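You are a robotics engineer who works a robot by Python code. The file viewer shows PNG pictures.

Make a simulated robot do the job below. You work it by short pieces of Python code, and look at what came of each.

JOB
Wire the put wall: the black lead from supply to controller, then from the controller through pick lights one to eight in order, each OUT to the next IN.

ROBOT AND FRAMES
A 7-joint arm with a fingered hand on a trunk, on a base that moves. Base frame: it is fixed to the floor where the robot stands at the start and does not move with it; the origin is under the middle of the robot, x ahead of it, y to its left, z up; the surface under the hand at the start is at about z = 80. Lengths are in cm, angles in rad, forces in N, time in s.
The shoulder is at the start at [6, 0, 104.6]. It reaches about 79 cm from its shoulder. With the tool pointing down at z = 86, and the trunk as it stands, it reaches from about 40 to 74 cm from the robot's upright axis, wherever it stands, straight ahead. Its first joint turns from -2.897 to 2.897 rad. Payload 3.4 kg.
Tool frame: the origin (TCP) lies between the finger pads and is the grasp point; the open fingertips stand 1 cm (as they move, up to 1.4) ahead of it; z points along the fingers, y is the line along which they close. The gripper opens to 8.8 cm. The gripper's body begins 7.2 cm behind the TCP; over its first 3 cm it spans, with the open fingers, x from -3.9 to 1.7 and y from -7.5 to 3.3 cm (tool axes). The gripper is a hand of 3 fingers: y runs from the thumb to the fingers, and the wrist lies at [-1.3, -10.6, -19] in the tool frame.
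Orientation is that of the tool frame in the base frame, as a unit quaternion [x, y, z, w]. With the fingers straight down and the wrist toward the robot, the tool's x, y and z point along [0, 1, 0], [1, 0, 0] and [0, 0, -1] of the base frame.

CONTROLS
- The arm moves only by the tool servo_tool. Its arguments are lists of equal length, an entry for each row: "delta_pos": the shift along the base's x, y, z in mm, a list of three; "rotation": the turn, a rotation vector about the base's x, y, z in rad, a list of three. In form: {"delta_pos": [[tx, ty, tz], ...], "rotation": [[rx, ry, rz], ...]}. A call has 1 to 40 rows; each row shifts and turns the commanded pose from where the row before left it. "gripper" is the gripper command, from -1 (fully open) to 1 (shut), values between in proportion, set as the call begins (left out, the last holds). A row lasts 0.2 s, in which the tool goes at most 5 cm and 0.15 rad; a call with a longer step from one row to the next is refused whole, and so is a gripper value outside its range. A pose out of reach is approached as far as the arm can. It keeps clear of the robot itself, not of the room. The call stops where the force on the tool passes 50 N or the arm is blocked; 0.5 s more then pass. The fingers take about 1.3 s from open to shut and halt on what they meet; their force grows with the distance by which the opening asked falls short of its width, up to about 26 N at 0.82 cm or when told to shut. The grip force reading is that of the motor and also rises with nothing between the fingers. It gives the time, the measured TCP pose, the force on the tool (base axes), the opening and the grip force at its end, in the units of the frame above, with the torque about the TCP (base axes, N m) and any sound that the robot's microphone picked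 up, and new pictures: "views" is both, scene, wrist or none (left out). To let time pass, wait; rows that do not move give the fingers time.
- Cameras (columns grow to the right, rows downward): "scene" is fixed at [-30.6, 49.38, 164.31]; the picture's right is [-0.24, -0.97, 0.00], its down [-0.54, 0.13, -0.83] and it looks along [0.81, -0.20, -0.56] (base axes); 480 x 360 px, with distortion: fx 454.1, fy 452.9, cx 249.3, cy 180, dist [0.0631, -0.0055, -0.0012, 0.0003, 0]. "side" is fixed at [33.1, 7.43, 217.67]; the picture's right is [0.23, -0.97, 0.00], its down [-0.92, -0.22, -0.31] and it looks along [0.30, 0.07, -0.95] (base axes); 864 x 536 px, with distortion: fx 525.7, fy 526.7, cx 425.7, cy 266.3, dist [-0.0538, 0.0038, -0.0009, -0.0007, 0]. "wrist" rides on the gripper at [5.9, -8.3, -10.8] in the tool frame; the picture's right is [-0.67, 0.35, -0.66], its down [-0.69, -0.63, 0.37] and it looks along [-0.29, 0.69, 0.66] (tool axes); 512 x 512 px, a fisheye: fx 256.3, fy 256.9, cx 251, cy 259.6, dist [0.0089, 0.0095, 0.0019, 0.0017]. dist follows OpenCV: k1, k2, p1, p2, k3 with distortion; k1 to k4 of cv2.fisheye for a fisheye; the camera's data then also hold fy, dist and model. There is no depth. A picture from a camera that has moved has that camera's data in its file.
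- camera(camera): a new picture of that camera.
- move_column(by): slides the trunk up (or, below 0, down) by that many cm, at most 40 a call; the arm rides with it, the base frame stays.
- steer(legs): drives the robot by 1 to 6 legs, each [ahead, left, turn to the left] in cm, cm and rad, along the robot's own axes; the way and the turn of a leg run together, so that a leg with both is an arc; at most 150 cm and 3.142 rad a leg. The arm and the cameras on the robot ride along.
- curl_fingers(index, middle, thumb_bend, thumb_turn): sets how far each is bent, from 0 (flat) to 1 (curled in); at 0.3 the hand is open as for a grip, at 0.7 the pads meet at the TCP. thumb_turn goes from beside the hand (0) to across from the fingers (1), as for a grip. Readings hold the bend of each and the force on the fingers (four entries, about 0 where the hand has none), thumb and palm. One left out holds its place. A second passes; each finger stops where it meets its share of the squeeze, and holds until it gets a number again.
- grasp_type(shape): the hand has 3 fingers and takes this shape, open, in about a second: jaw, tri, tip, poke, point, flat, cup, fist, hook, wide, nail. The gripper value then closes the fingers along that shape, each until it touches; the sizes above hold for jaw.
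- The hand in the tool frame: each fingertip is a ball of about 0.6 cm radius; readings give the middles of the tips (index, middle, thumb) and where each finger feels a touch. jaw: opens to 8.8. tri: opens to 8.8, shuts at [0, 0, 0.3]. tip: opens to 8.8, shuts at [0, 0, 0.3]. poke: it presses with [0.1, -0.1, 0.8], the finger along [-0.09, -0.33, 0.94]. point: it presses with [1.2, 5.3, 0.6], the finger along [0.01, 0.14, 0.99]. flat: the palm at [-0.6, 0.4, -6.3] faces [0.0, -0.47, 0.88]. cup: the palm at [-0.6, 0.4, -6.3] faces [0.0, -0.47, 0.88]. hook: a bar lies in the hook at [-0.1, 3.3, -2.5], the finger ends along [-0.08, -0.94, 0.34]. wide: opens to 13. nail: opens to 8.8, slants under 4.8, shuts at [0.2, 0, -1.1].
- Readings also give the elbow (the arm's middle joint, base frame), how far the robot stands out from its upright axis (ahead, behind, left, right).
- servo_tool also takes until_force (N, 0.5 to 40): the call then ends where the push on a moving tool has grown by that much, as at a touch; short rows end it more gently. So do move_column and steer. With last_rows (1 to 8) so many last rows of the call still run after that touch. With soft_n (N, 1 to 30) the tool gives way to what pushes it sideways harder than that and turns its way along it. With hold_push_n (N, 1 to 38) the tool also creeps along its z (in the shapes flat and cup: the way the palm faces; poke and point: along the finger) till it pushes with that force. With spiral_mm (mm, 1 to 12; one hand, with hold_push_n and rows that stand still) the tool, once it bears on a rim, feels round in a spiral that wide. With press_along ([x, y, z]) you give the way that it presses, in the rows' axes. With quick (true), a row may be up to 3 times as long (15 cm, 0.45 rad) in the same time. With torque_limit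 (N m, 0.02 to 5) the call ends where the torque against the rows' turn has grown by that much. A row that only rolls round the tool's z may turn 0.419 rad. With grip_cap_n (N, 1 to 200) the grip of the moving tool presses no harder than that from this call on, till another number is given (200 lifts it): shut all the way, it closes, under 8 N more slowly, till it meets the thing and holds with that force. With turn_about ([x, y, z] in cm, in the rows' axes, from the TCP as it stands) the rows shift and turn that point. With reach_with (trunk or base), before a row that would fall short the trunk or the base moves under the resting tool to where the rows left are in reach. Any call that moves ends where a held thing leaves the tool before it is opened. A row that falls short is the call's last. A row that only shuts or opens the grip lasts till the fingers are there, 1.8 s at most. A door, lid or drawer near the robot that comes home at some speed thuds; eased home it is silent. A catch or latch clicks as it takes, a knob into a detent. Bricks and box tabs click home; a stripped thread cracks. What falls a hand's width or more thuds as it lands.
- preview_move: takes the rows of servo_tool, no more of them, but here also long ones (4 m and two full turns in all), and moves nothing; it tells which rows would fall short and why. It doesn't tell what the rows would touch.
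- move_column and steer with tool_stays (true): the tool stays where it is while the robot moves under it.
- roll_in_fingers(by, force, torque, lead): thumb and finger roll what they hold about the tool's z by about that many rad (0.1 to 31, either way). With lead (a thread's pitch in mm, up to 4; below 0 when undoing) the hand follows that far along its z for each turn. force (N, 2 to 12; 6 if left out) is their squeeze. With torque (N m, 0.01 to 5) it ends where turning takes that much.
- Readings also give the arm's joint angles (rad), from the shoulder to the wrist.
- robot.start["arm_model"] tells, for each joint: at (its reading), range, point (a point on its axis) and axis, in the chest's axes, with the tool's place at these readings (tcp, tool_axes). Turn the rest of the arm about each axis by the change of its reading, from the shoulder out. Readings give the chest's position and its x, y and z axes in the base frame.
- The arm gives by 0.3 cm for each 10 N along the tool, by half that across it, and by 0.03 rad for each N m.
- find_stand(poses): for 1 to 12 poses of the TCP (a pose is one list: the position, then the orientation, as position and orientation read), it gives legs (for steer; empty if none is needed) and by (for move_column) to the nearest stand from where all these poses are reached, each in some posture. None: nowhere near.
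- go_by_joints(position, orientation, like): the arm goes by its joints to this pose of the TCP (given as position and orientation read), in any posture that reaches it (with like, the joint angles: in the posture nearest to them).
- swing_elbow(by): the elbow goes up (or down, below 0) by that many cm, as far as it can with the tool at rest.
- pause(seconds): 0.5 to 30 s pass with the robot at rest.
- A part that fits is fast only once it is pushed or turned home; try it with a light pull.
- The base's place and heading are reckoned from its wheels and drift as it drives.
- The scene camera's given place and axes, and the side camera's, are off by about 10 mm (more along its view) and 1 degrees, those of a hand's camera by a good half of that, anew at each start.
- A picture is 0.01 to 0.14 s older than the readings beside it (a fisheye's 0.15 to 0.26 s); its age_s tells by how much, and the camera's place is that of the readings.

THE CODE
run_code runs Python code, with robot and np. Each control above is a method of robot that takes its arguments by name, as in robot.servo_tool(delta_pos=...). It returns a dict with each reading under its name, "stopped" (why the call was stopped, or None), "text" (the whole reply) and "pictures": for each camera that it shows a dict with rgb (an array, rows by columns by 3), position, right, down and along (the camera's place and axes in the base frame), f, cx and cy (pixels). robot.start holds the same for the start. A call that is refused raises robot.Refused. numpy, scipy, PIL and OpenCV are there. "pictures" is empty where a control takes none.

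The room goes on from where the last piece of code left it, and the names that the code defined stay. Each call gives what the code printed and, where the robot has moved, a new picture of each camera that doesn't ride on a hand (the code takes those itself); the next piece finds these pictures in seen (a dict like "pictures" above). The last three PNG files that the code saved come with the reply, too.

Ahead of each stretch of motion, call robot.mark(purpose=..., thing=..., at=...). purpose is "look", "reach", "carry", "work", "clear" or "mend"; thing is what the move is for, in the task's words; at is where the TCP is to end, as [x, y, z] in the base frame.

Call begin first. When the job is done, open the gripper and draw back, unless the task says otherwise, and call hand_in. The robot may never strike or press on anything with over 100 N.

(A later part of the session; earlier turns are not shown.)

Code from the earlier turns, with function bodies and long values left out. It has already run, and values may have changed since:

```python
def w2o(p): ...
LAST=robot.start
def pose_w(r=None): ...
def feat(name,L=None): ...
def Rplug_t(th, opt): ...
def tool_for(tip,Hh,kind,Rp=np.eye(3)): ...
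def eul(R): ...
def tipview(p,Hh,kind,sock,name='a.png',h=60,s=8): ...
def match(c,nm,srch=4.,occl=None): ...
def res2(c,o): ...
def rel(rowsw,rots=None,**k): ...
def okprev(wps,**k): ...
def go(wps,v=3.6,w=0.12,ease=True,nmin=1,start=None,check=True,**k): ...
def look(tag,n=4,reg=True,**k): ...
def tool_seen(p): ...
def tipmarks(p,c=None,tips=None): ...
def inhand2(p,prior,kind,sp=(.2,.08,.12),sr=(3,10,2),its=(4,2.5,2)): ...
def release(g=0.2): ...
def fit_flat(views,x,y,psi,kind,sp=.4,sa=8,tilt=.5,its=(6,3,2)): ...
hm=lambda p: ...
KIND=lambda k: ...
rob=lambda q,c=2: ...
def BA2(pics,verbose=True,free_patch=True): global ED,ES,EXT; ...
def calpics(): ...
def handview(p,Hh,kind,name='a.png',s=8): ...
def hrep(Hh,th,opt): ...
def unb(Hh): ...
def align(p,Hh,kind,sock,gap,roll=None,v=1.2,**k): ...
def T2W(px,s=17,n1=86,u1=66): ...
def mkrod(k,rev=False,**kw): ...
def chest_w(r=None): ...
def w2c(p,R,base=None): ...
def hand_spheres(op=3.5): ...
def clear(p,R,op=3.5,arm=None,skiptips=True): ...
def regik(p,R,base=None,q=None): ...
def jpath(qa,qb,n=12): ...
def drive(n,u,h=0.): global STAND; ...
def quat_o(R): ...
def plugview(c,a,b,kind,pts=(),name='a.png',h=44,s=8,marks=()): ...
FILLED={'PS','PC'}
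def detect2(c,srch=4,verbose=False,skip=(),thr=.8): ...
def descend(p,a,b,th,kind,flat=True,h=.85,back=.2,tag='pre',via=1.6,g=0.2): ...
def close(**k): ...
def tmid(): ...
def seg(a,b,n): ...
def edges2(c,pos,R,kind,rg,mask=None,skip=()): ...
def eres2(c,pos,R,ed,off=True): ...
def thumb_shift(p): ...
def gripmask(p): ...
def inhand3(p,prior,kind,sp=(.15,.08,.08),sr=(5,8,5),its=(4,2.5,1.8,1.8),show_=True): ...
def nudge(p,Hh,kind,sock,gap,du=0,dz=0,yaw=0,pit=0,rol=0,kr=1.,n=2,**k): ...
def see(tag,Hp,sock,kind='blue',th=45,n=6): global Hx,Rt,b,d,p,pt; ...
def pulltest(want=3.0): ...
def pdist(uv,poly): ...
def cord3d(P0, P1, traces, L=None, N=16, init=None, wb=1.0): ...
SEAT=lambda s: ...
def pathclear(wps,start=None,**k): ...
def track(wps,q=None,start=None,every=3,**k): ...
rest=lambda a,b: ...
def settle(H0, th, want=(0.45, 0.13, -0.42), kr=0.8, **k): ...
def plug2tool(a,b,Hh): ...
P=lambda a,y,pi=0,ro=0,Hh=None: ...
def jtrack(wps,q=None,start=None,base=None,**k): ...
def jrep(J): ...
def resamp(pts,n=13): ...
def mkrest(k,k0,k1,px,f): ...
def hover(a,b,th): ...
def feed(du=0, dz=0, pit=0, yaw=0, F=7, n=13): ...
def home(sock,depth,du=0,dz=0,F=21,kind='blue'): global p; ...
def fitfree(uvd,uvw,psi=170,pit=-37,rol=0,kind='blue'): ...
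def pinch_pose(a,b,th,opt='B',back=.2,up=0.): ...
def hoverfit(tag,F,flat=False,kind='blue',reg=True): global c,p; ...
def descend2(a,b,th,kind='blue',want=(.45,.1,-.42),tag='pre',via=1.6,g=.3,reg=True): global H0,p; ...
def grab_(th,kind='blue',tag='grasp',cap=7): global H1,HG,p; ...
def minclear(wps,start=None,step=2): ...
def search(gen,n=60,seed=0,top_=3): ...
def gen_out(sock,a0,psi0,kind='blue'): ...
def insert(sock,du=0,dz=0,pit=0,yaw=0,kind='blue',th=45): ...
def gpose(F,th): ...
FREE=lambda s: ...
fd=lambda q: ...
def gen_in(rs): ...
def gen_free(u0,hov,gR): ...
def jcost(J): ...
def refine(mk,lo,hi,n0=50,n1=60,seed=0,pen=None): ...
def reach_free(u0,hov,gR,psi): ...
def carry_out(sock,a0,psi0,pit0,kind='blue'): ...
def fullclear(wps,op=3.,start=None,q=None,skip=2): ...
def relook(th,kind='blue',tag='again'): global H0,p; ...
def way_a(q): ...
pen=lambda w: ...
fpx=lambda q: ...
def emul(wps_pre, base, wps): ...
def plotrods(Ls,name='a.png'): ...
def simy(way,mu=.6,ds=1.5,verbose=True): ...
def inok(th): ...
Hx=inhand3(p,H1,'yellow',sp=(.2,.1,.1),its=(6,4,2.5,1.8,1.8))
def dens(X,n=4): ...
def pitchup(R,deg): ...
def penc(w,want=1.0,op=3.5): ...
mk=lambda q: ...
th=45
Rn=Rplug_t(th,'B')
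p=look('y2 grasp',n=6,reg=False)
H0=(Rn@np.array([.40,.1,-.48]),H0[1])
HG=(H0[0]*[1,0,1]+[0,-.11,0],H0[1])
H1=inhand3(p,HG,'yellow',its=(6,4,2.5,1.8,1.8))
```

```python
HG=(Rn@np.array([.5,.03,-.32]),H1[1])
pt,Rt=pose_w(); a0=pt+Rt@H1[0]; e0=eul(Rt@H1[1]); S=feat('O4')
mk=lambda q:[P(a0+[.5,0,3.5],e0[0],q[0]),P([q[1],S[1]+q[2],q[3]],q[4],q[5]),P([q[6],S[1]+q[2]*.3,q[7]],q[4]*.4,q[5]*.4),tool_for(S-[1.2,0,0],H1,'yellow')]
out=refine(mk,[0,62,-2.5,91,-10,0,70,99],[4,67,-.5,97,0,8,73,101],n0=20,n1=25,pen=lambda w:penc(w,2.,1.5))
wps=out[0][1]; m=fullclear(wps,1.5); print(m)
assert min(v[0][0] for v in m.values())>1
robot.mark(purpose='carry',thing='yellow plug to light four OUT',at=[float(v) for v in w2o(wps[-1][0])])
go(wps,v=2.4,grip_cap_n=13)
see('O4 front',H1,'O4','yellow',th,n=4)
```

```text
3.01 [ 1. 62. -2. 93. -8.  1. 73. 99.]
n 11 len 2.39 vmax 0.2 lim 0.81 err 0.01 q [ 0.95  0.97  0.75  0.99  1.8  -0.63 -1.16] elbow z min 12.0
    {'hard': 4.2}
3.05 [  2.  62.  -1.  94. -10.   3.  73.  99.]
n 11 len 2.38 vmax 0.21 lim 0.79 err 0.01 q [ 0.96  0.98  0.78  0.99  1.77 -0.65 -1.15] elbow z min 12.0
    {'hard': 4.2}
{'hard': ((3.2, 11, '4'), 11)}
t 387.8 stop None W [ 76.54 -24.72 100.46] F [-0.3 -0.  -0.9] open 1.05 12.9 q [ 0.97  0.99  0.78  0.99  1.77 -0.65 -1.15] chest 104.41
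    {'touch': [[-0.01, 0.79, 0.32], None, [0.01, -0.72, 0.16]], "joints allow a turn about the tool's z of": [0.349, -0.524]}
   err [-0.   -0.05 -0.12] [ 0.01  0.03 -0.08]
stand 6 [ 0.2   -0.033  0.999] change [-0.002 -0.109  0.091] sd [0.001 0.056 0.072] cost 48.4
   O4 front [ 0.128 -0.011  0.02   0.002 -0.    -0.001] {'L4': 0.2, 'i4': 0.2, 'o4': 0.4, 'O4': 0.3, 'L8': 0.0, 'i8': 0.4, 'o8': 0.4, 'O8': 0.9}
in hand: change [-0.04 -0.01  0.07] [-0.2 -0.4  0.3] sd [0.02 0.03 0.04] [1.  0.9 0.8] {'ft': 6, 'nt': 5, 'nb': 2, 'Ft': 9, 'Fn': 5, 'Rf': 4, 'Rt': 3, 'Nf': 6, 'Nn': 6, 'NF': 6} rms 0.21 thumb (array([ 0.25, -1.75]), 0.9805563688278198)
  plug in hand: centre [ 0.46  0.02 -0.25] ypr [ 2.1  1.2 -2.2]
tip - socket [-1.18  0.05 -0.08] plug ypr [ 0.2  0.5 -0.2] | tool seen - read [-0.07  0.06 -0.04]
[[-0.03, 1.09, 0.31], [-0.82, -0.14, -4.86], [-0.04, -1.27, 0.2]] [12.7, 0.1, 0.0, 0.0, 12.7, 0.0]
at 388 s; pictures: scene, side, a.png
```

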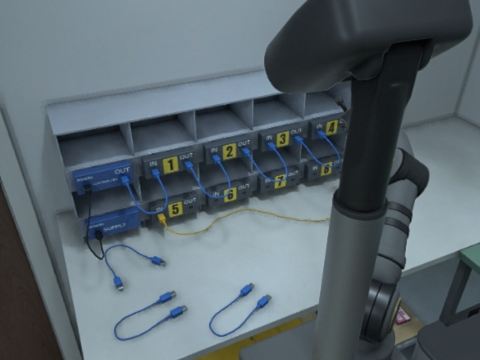

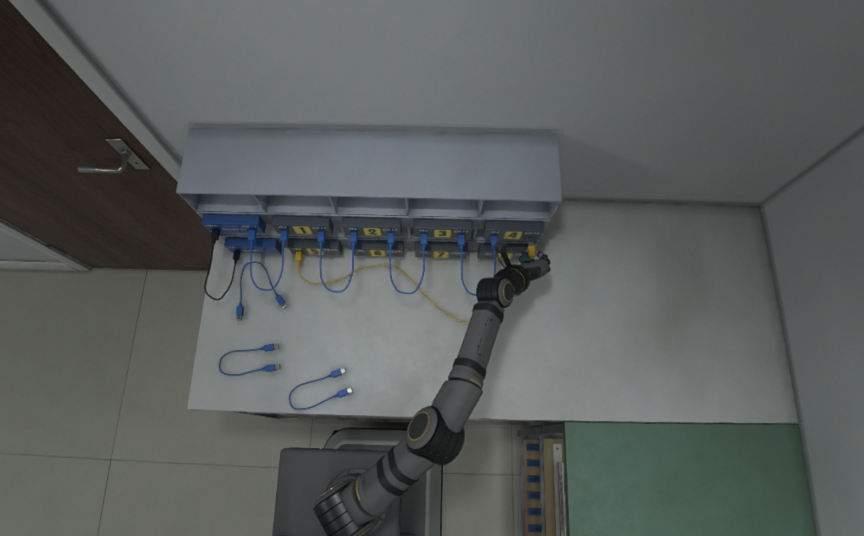

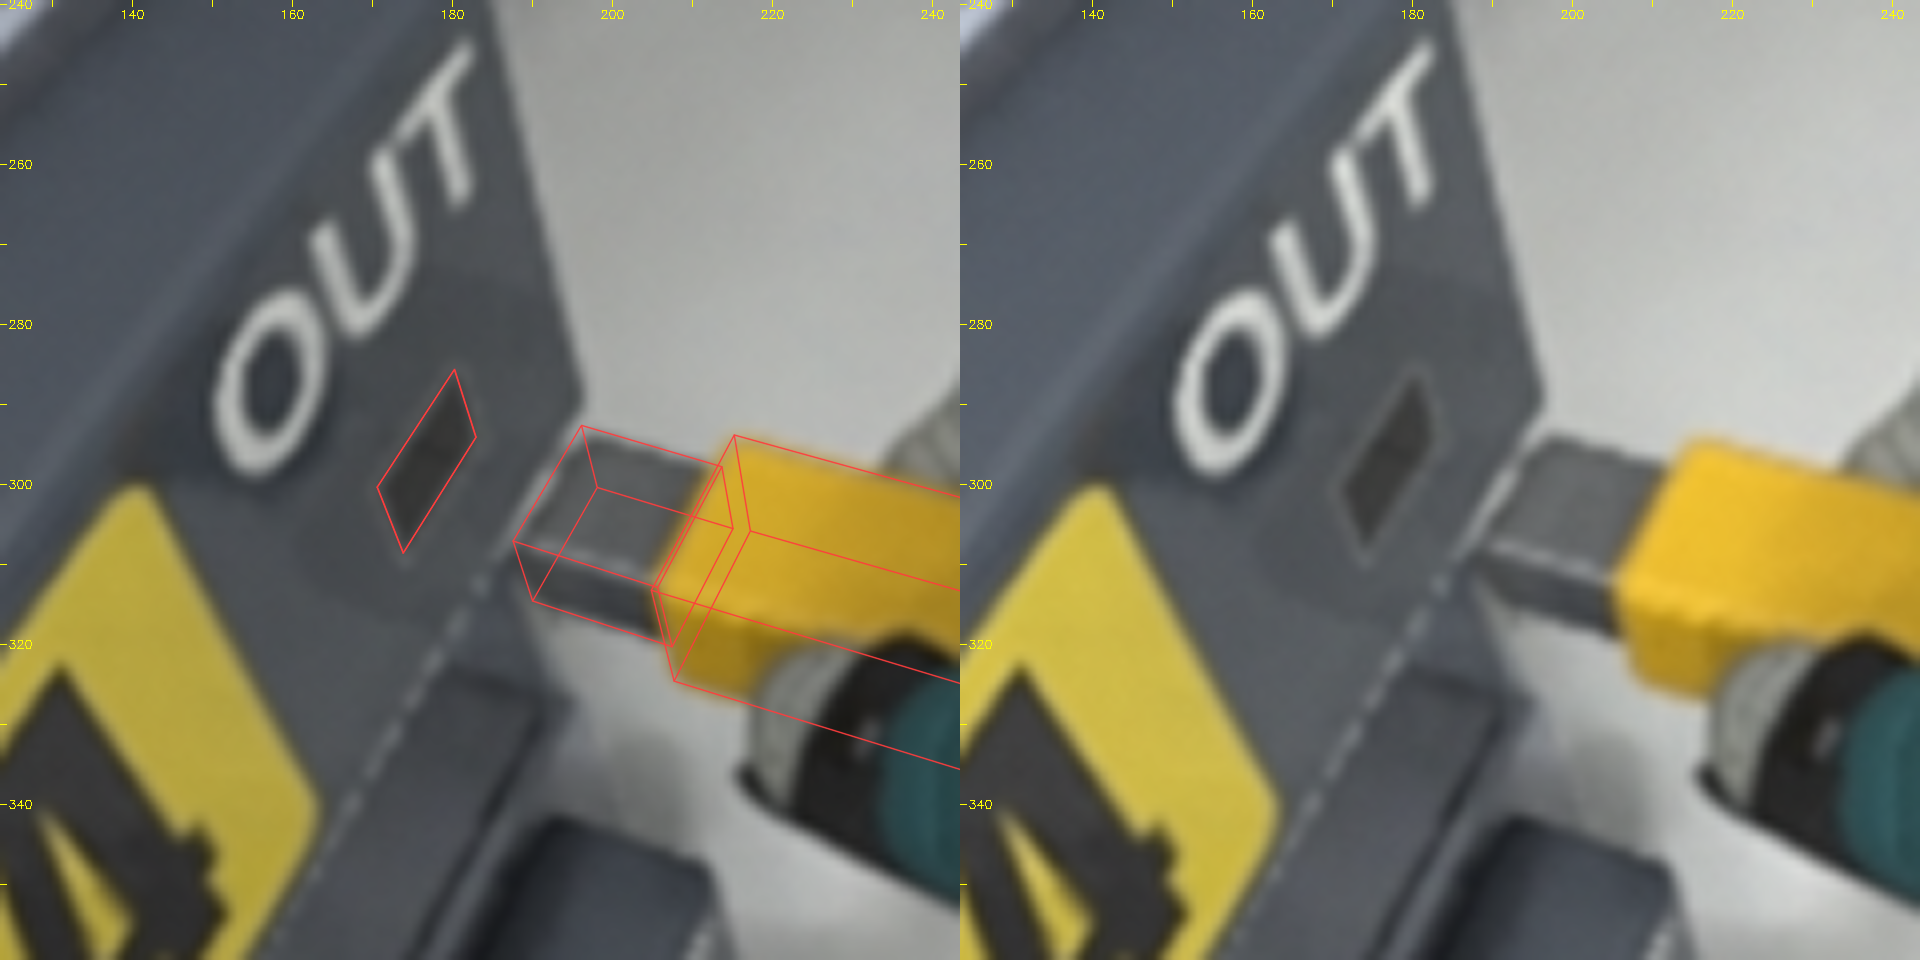

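```python
Hp=Hx
print(okprev([(pose_w()[0]+[3.6,0,0],None)]))
nudge(p,Hx,'yellow','O4',.3,du=-.05,dz=-.06,yaw=-.7,n=3,kr=.9)
see('O4 near',Hx,'O4','yellow',th)
_=tipview(p,Hp,'yellow','O4',name=None)
```

```text
1 rows: every row is in reach
fingertips at the last pose, as now bent (base frame): [[83.9, -8.4, 100.3], [79.6, -8.0, 103.5], [83.5, -6.2, 100.4]]
True
nudge [ 0.88 -0.06  0.04] [ 0.1  0.5 -0.8]
t 389.0 stop None W [ 77.52 -24.9  100.55] F [-1.3 -0.4 -0.1] open 1.0 12.5 q [ 0.92  1.03  0.79  0.89  1.79 -0.69 -1.2 ] chest 104.41
    {'touch': [[0.09, 0.88, 0.35], None, [0.01, -0.72, 0.27]], "joints allow a turn about the tool's z of": [0.349, -1.745]}
stand 6 [ 0.2   -0.007  0.986] change [ 0.     0.025 -0.013] sd [0.001 0.047 0.072] cost 44.3
   O4 near [-0.049  0.014  0.006  0.     0.002 -0.001] {'L4': 0.3, 'i4': 0.2, 'o4': 0.4, 'L8': 0.1, 'o8': 0.4}
in hand: change [ 0.01 -0.03  0.11] [-0.7 -0.5  0.1] sd [0.02 0.03 0.04] [1.  1.3 0.9] {'ft': 6, 'nt': 5, 'nb': 2, 'Ft': 9, 'Fn': 5, 'Rf': 4, 'Rt': 2, 'Nf': 4, 'Nn': 6, 'NF': 1} rms 0.3 thumb (array([-0.25, -3.  ]), 0.9801680445671082)
  plug in hand: centre [ 0.5   0.01 -0.21] ypr [ 2.3  1.7 -2.9]
tip - socket [-0.42 -0.12 -0.12] plug ypr [-0.2  0.4 -0.6] | tool seen - read [-0.17  0.12 -0.2 ]
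[[0.11, 1.09, 0.32], [-0.82, -0.14, -4.86], [-0.02, -1.11, 0.26]] [12.4, 0.0, 0.0, 0.0, 12.4, 0.0]
tip - socket [-0.46 -0.11 -0.18] plug ypr [-0.4 -0.1  0.1] | tool seen - read [-0.17  0.12 -0.2 ]
at 389 s; pictures: scene, side, a.png
```

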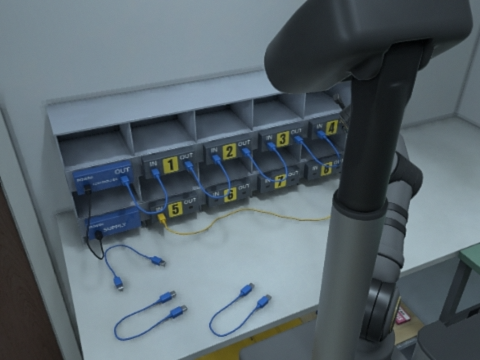

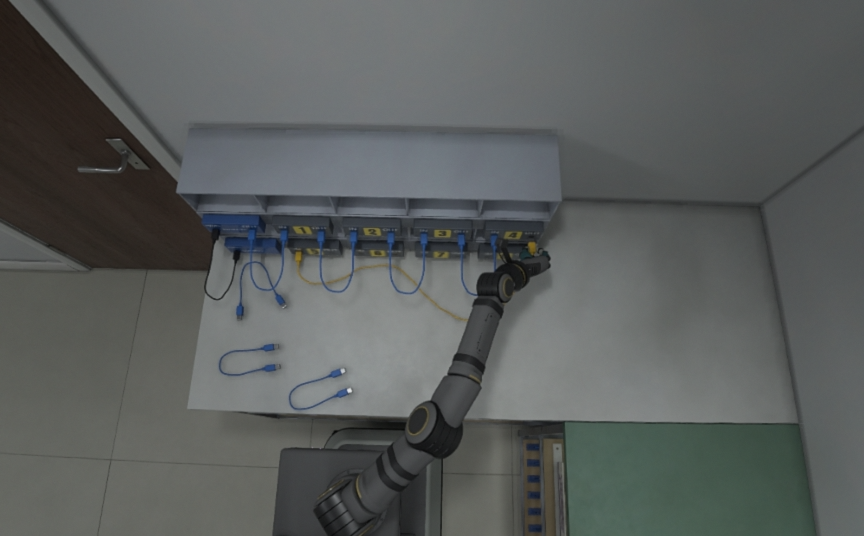

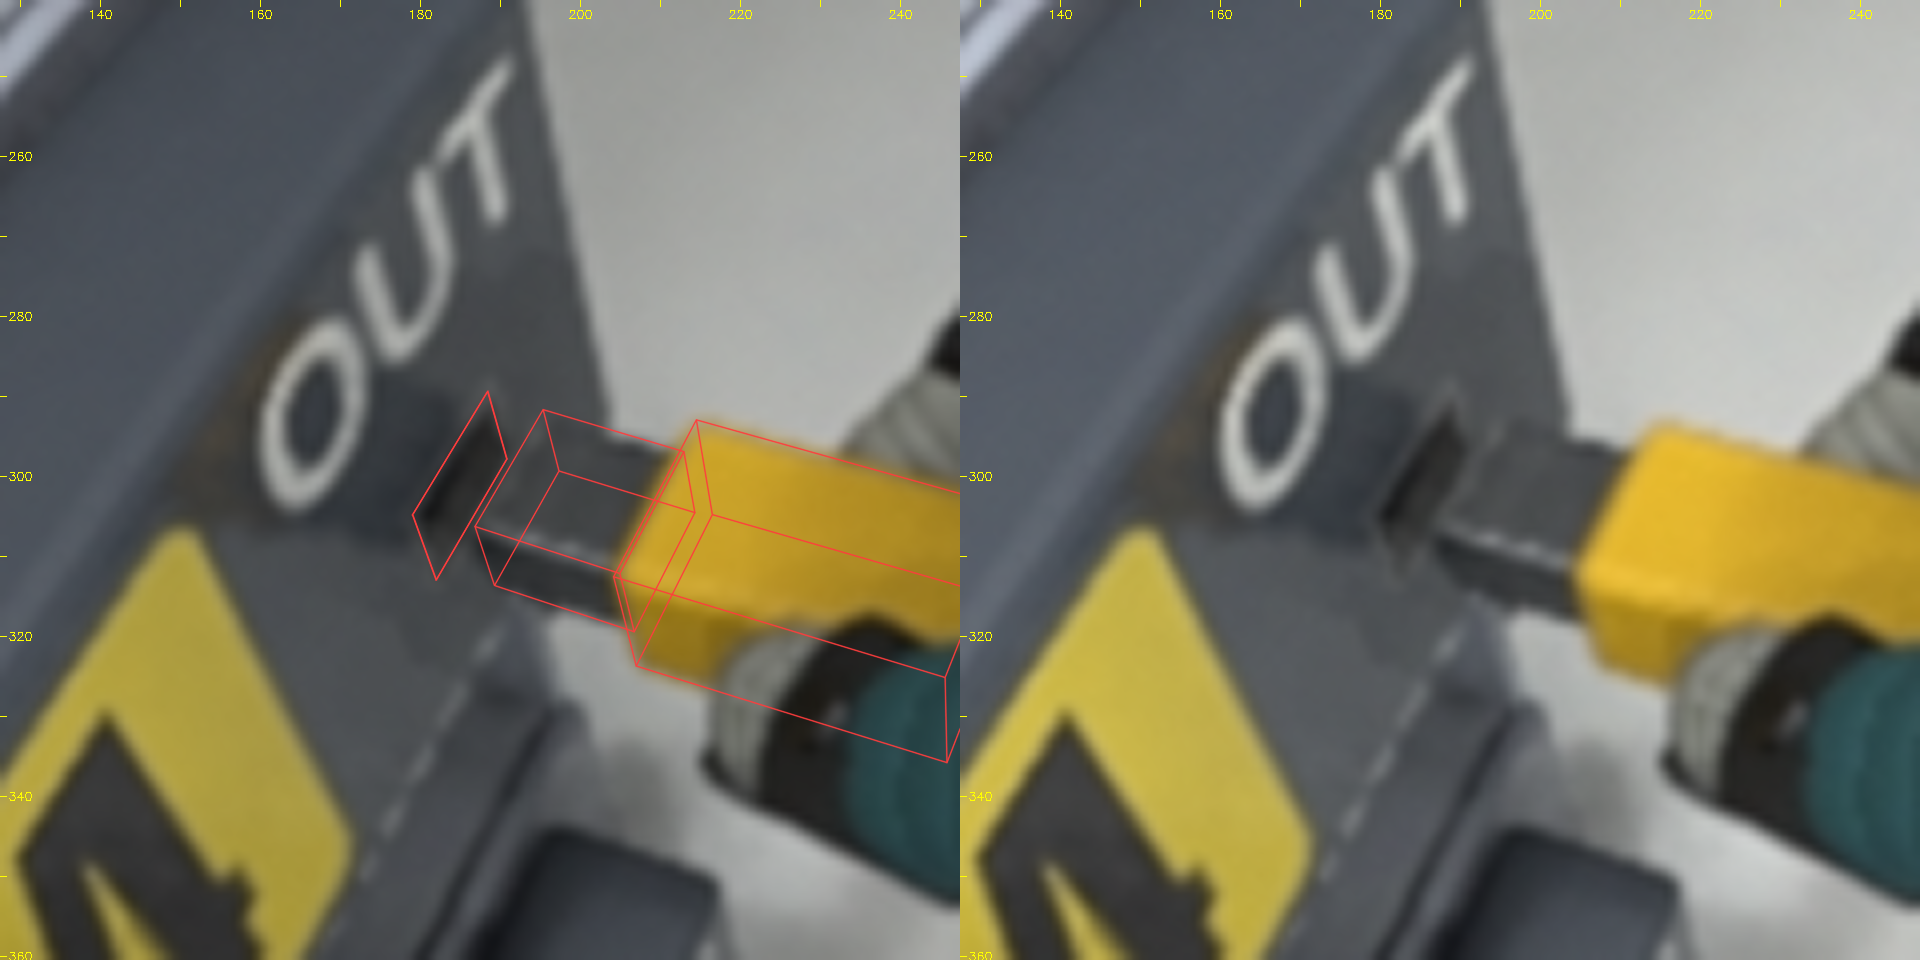

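```python
robot.mark(purpose='work',thing='yellow plug into light four OUT',at=[float(v) for v in w2o(pose_w()[0]+[1.6,0,0])])
ok=insert('O4',du=.07,dz=.08,pit=0,yaw=-.4,kind='yellow',th=th); print(ok,FILLED)
```

```text
t 392.6 stop stopped in row 15: the force on the tool changed by as much as was asked; the commanded pose now lies on the row's line, as far along as the tool got W [ 78.72 -24.87 100.68] F [-4.2  0.9  0.9] open 1.1 13.0 q [ 0.87  1.09  0.8   0.77  1.8  -0.73 -1.25] chest 104.41
    {'touch': [[0.13, 0.88, 0.24], None, [0.08, -0.84, 0.22]], "joints allow a turn about the tool's z of": [0.175, -1.571], 'stopped in row 15': "the force on the tool changed by as much as was asked; the commanded pose now lies on the row's line, as far along as the tool got"}
stand 6 [ 0.199 -0.061  1.043] change [-0.    -0.053  0.057] sd [0.001 0.042 0.076] cost 39.0
   O4 fed [ 0.063 -0.11   0.051  0.    -0.    -0.003] {'L4': 0.2, 'i4': 0.2, 'o4': 0.5, 'L8': 0.2, 'o8': 0.3, 'O8': 0.3}
in hand: change [-0.12 -0.01  0.12] [-1.5  1.2  4.5] sd [0.02 0.03 0.05] [1.1 1.  0.9] {'ft': 6, 'nt': 5, 'nb': 1, 'Ft': 9, 'Fn': 5, 'Rf': 4, 'Rt': 3, 'Nf': 4, 'Nn': 3, 'NF': 4} rms 0.25 thumb (array([ 1.25, -1.75]), 0.974044680595398)
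  plug in hand: centre [ 0.38  0.02 -0.2 ] ypr [ 6.7  0.2 -4.5]
tip - socket [0.67 0.01 0.01] plug ypr [ 3.7 -0.9 -2.2] | tool seen - read [-0.24  0.07 -0.16]
[[0.11, 1.09, 0.32], [-0.82, -0.14, -4.86], [-0.01, -1.1, 0.09]] [12.6, 0.0, 0.0, 0.0, 13.1, 0.0]
t 395.0 stop stopped in row 10: the force on the tool changed by as much as was asked; the commanded pose now lies on the row's line, as far along as the tool got W [ 78.96 -24.99 100.82] F [-6.4  1.3  1.4] open 0.89 25.5 q [ 0.84  1.12  0.81  0.7   1.81 -0.75 -1.29] chest 104.42
    {'touch': [[0.0, 0.92, 0.33], None, [-0.33, -0.7, 0.09]], "joints allow a turn about the tool's z of": [0.175, -1.571], 'stopped in row 10': "the force on the tool changed by as much as was asked; the commanded pose now lies on the row's line, as far along as the tool got"}
stand 6 [ 0.202 -0.08   0.9  ] change [ 0.002 -0.019 -0.143] sd [0.001 0.038 0.085] cost 25.4
   O4 home [ 0.    -0.05  -0.057  0.     0.002 -0.001] {'L4': 0.3, 'i4': 0.4, 'o4': 0.3, 'L8': 0.2, 'o8': 0.4}
False {'O1', 'I2', 'O2', 'I5', 'OC', 'PC', 'O3', 'PS', 'I1', 'I3', 'I4'}
at 395 s; pictures: scene, side, b.png, a.png
```

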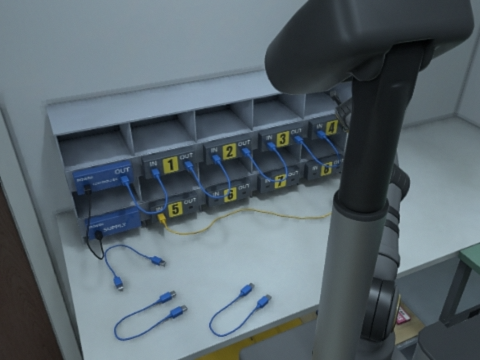

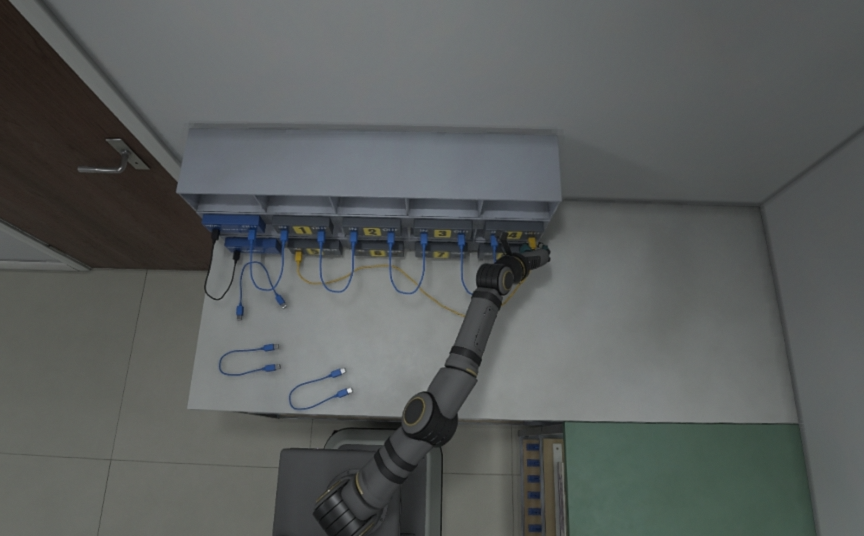

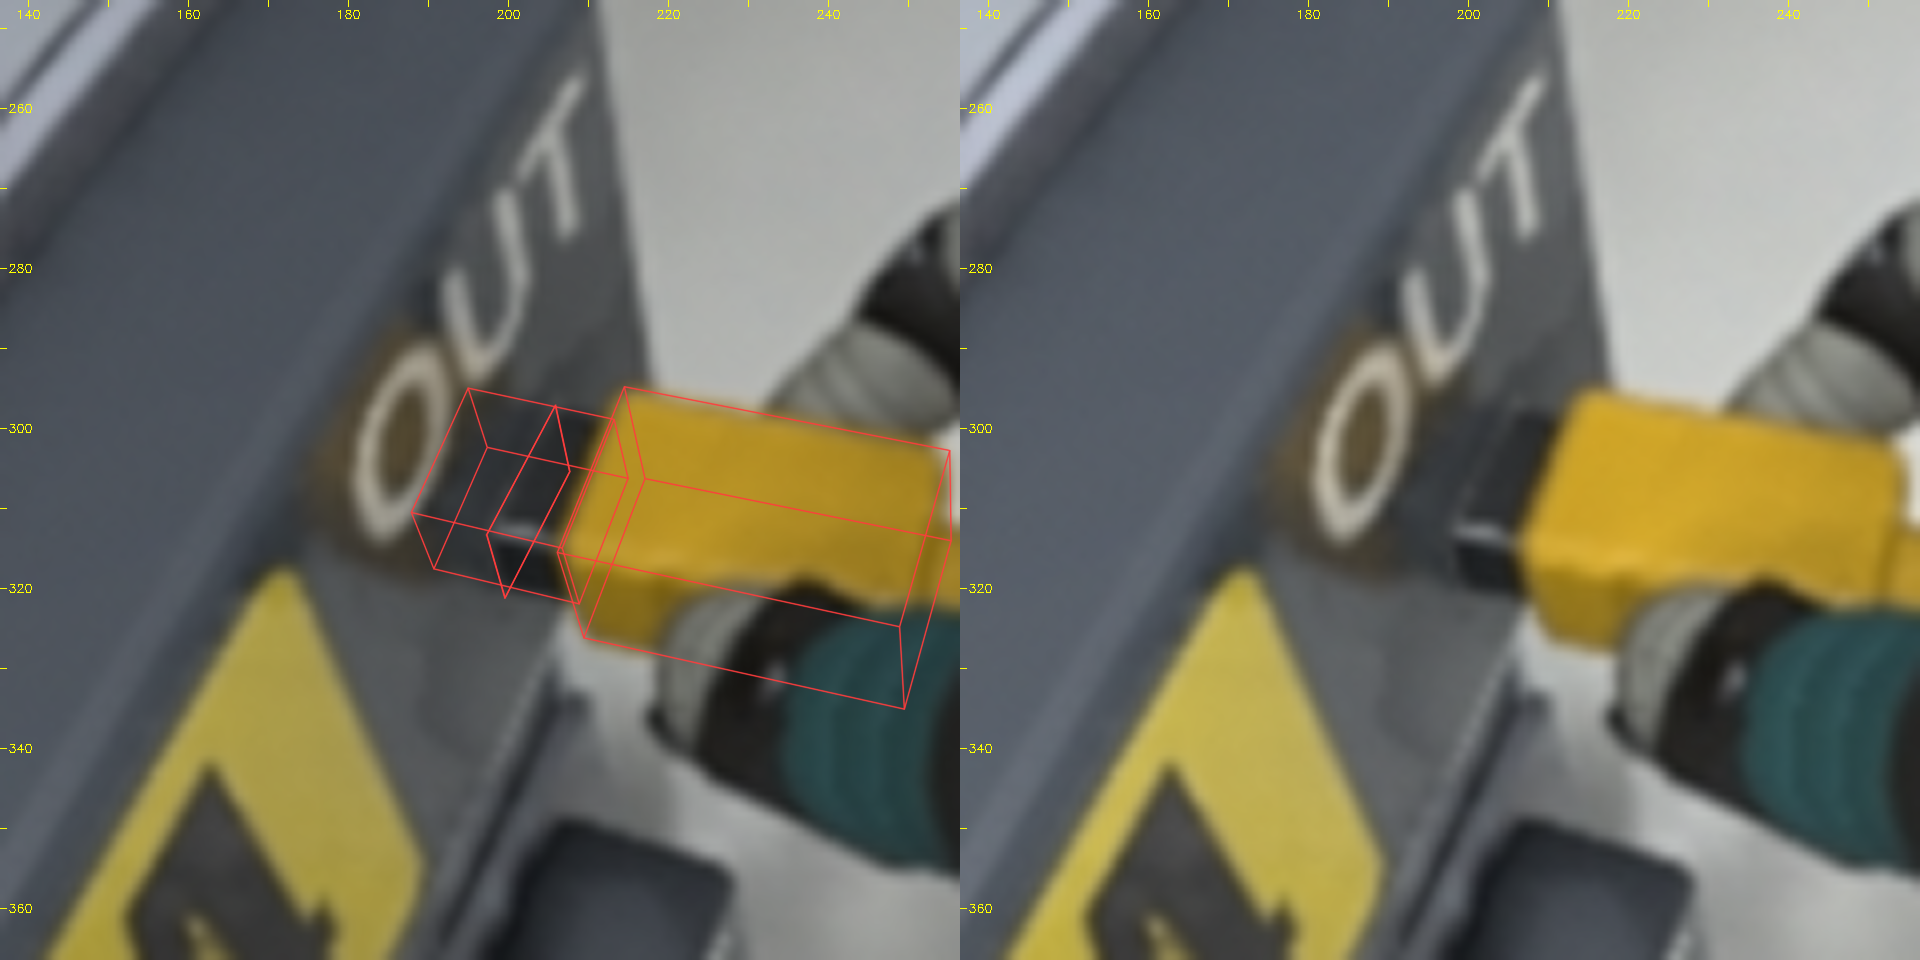

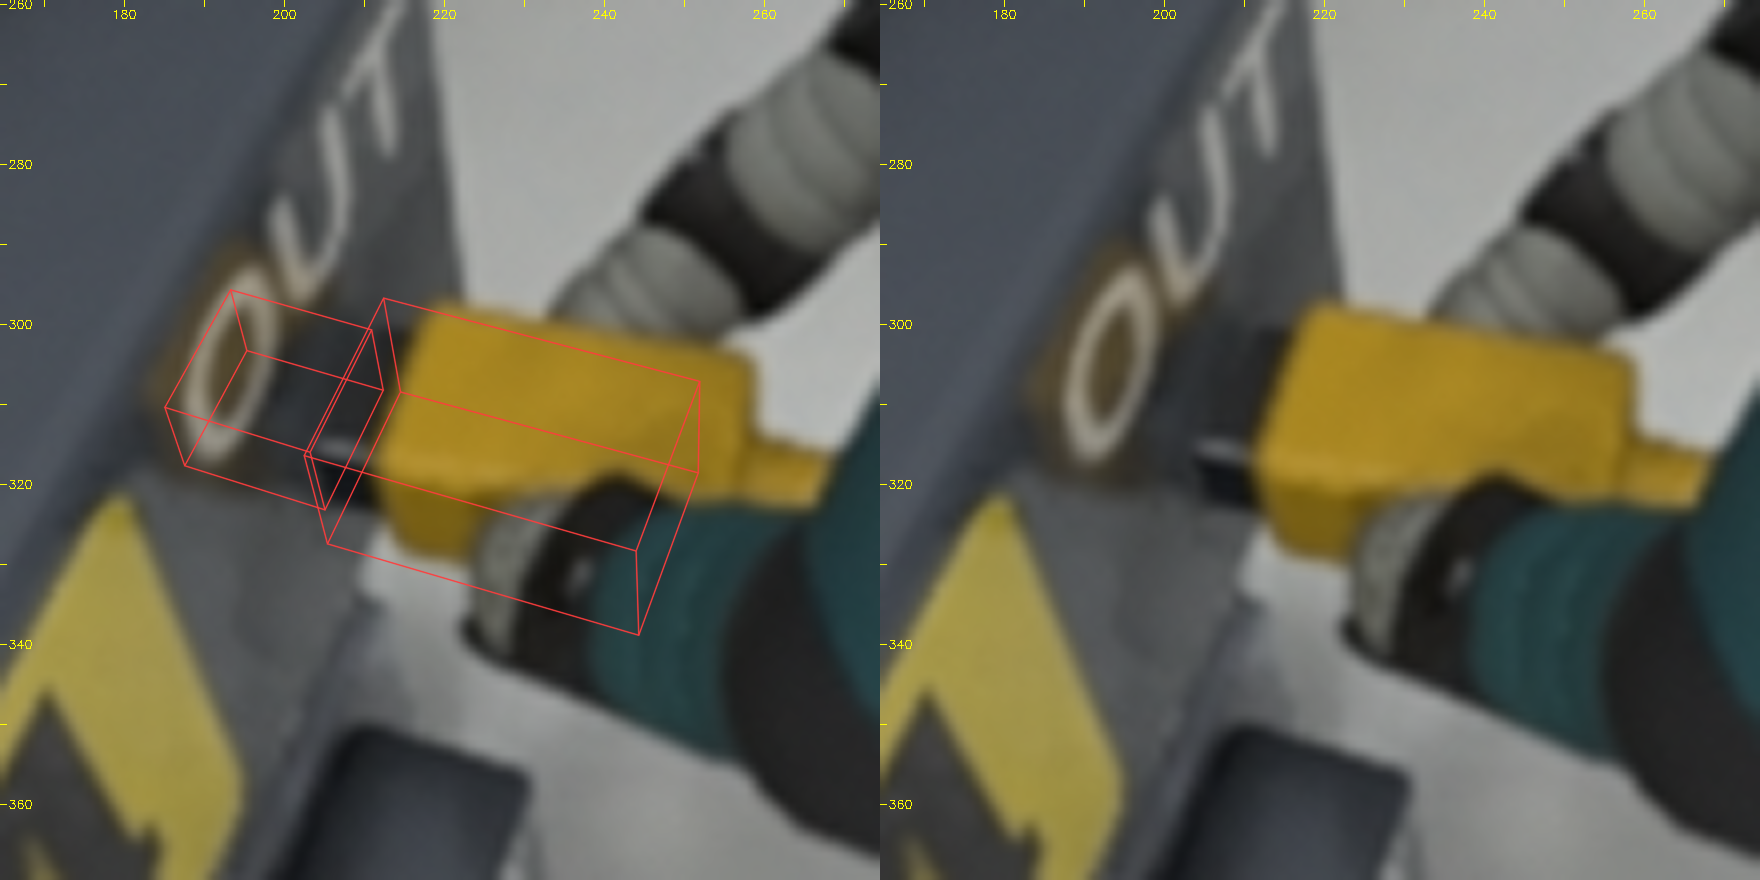

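```python
Hq=inhand3(p,(Hx[0]+Hx[1]@[-.25,0,-.1],Hx[1]),'yellow',sp=(.3,.08,.15),its=(7,5,3,2,1.8)); hrep(Hq,th,'B')
d,b,pt,Rt=tipview(p,Hq,'yellow','O4')
print(LAST['fingertips'],LAST['finger forces'],LAST['moment'],(pt+Rt@Hq[0]-feat('O4')).round(2))
```

```text
in hand: change [-0.02  0.    0.01] [-0.7 -0.5  1.4] sd [0.02 0.03 0.05] [1.2 1.  0.8] {'ft': 6, 'nt': 4, 'nb': 1, 'Ft': 9, 'Fn': 5, 'Rf': 4, 'Rt': 3, 'Nf': 2, 'Nn': 3, 'NF': 4} rms 0.15 thumb (array([ 5.25, -1.25]), 0.9691553711891174)
  plug in hand: centre [ 0.11 -0.02 -0.29] ypr [ 8.2  0.5 -5.3]
tip - socket [0.73 0.05 0.07] plug ypr [ 4.7 -0.7 -2.8] | tool seen - read [-0.1   0.2  -0.15]
[[-0.01, 1.15, 0.25], [-0.82, -0.14, -4.86], [-0.31, -1.02, 0.26]] [24.9, 0.0, 0.1, 0.0, 26.6, 0.0] [0.01, 0.03, -0.02] [-1.76 -0.16  0.1 ]
at 395 s; pictures: a.png
```

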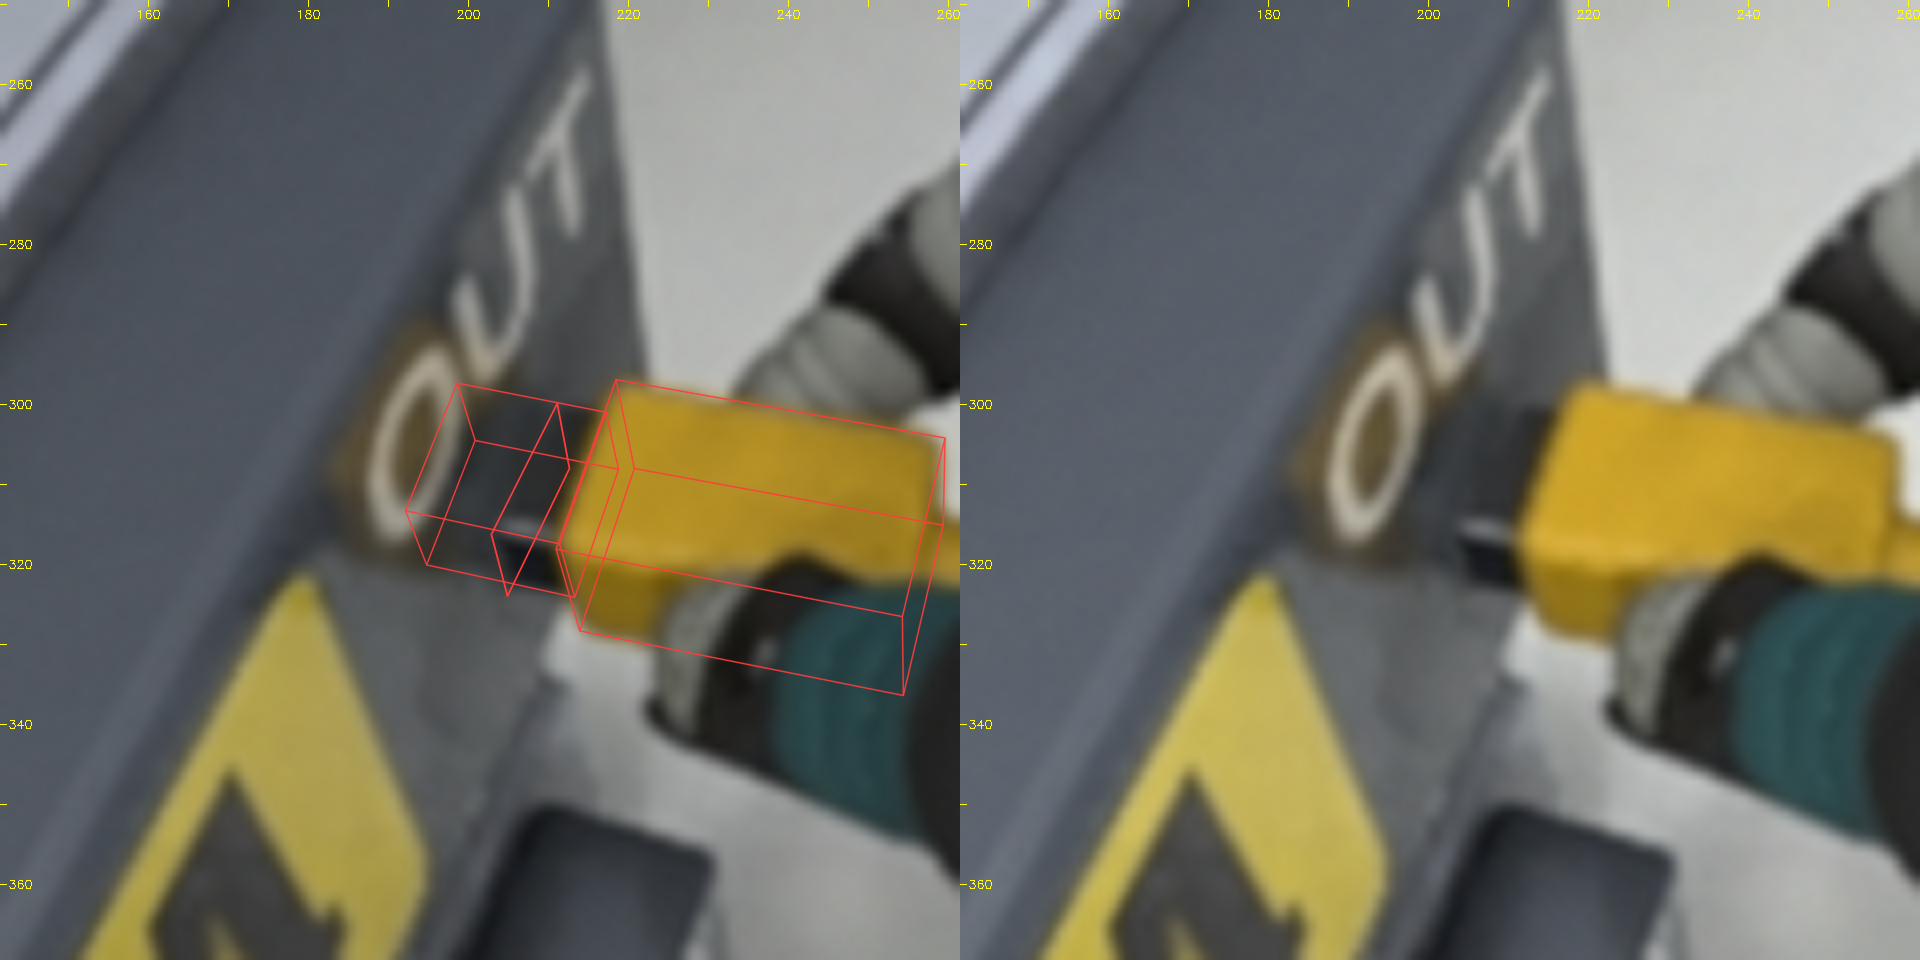

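```python
r=rel([[-.05,.1,-.03],[-.05,.11,-.03]],[np.radians([0,0,-1.2])]*2)
p=look('O4 straight',n=4); Hq=inhand3(p,Hq,'yellow',sp=(.2,.1,.1),its=(5,3,2,1.8)); hrep(Hq,th,'B'); d,b,pt,Rt=tipview(p,Hq,'yellow','O4',name='b.png')
print(LAST['fingertips'],(pt+Rt@Hq[0]-feat('O4')).round(2))
if abs(eul(b)[0])<3.5:
    ok=home('O4',d[0]-.04,du=float(np.clip(.025*eul(b)[0]+.04,-.1,.12)),F=24,kind='yellow'); print(ok)
```

```text
t 395.8 stop None W [ 78.78 -24.83 100.64] F [-2.9 -0.9  1.9] open 0.88 25.9 q [ 0.82  1.1   0.78  0.73  1.78 -0.76 -1.21] chest 104.42
    {'touch': [[0.02, 0.94, 0.31], None, [-0.3, -0.65, 0.25]], "joints allow a turn about the tool's z of": [0.175, -1.745]}
stand 6 [ 0.201 -0.08   0.925] change [-0.    -0.     0.025] sd [0.001 0.036 0.101] cost 25.2
   O4 straight [-0.075  0.04  -0.068 -0.001 -0.001  0.005] {'L4': 0.1, 'i4': 1.0, 'o4': 0.6, 'L8': 0.1, 'o8': 0.5}
in hand: change [ 0.03 -0.01  0.03] [ 0.2 -0.4 -1. ] sd [0.01 0.03 0.05] [1.2 1.  0.8] {'ft': 6, 'nt': 4, 'nb': 1, 'Ft': 9, 'Fn': 5, 'Rf': 4, 'Rt': 3, 'Nf': 2, 'Nn': 3, 'NF': 4} rms 0.22 thumb (array([ 5.25, -1.5 ]), 0.9691930413246155)
  plug in hand: centre [ 0.14 -0.02 -0.27] ypr [ 7.2  1.  -5.1]
tip - socket [ 0.72  0.02 -0.02] plug ypr [ 1.8  0.1 -2.8] | tool seen - read [ 0.04  0.11 -0.12]
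[[-0.01, 1.15, 0.25], [-0.82, -0.14, -4.86], [-0.31, -1.02, 0.26]] [-1.78 -0.06 -0.02]
t 398.9 stop None W [ 80.19 -24.71 100.96] F [-21.9   2.7   2.6] open 0.88 26.0 q [ 0.69  1.24  0.81  0.41  1.82 -0.84 -1.37] chest 104.28
    {'touch': [[0.03, 0.86, 0.27], None, [-0.9, -0.51, 0.06]], "joints allow a turn about the tool's z of": [0.0, -1.571], 'heard': 'snap'}
t 400.1 stop None W [ 79.69 -24.79 100.74] F [ 3.3 -4.9  3.8] open 0.88 26.8 q [ 0.78  1.14  0.78  0.65  1.79 -0.78 -1.24] chest 104.29
    {'mean force': [2.64, -4.18, 3.37], 'touch': [[0.15, 0.89, 0.4], None, [-0.59, -0.58, 0.13]], "joints allow a turn about the tool's z of": [0.0, -0.698]}
PULL 1.31 [ 1.8 -4.6  3.4] None
t 401.5 stop None W [ 79.67 -24.8  100.71] F [ 6.9 -5.5  2.8] open 0.88 25.7 q [ 0.79  1.14  0.78  0.65  1.79 -0.78 -1.24] chest 104.29
    {'mean force': [5.59, -4.13, 2.9], 'touch': [[0.07, 1.02, 0.45], None, [-0.61, -0.6, 0.08]], "joints allow a turn about the tool's z of": [0.0, -0.698]}
PULL 0.08 [ 4.7 -5.2  2.9] None
stand 6 [ 0.201 -0.068  0.946] change [-0.     0.012  0.021] sd [0.002 0.035 0.138] cost 20.8
   O4 home [-0.019  0.011 -0.023  0.001  0.001 -0.001] {'L4': 0.2, 'i4': 0.2, 'o4': 0.4, 'L8': 0.1}
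True
at 401 s; pictures: scene, side, b.png, a.png
```

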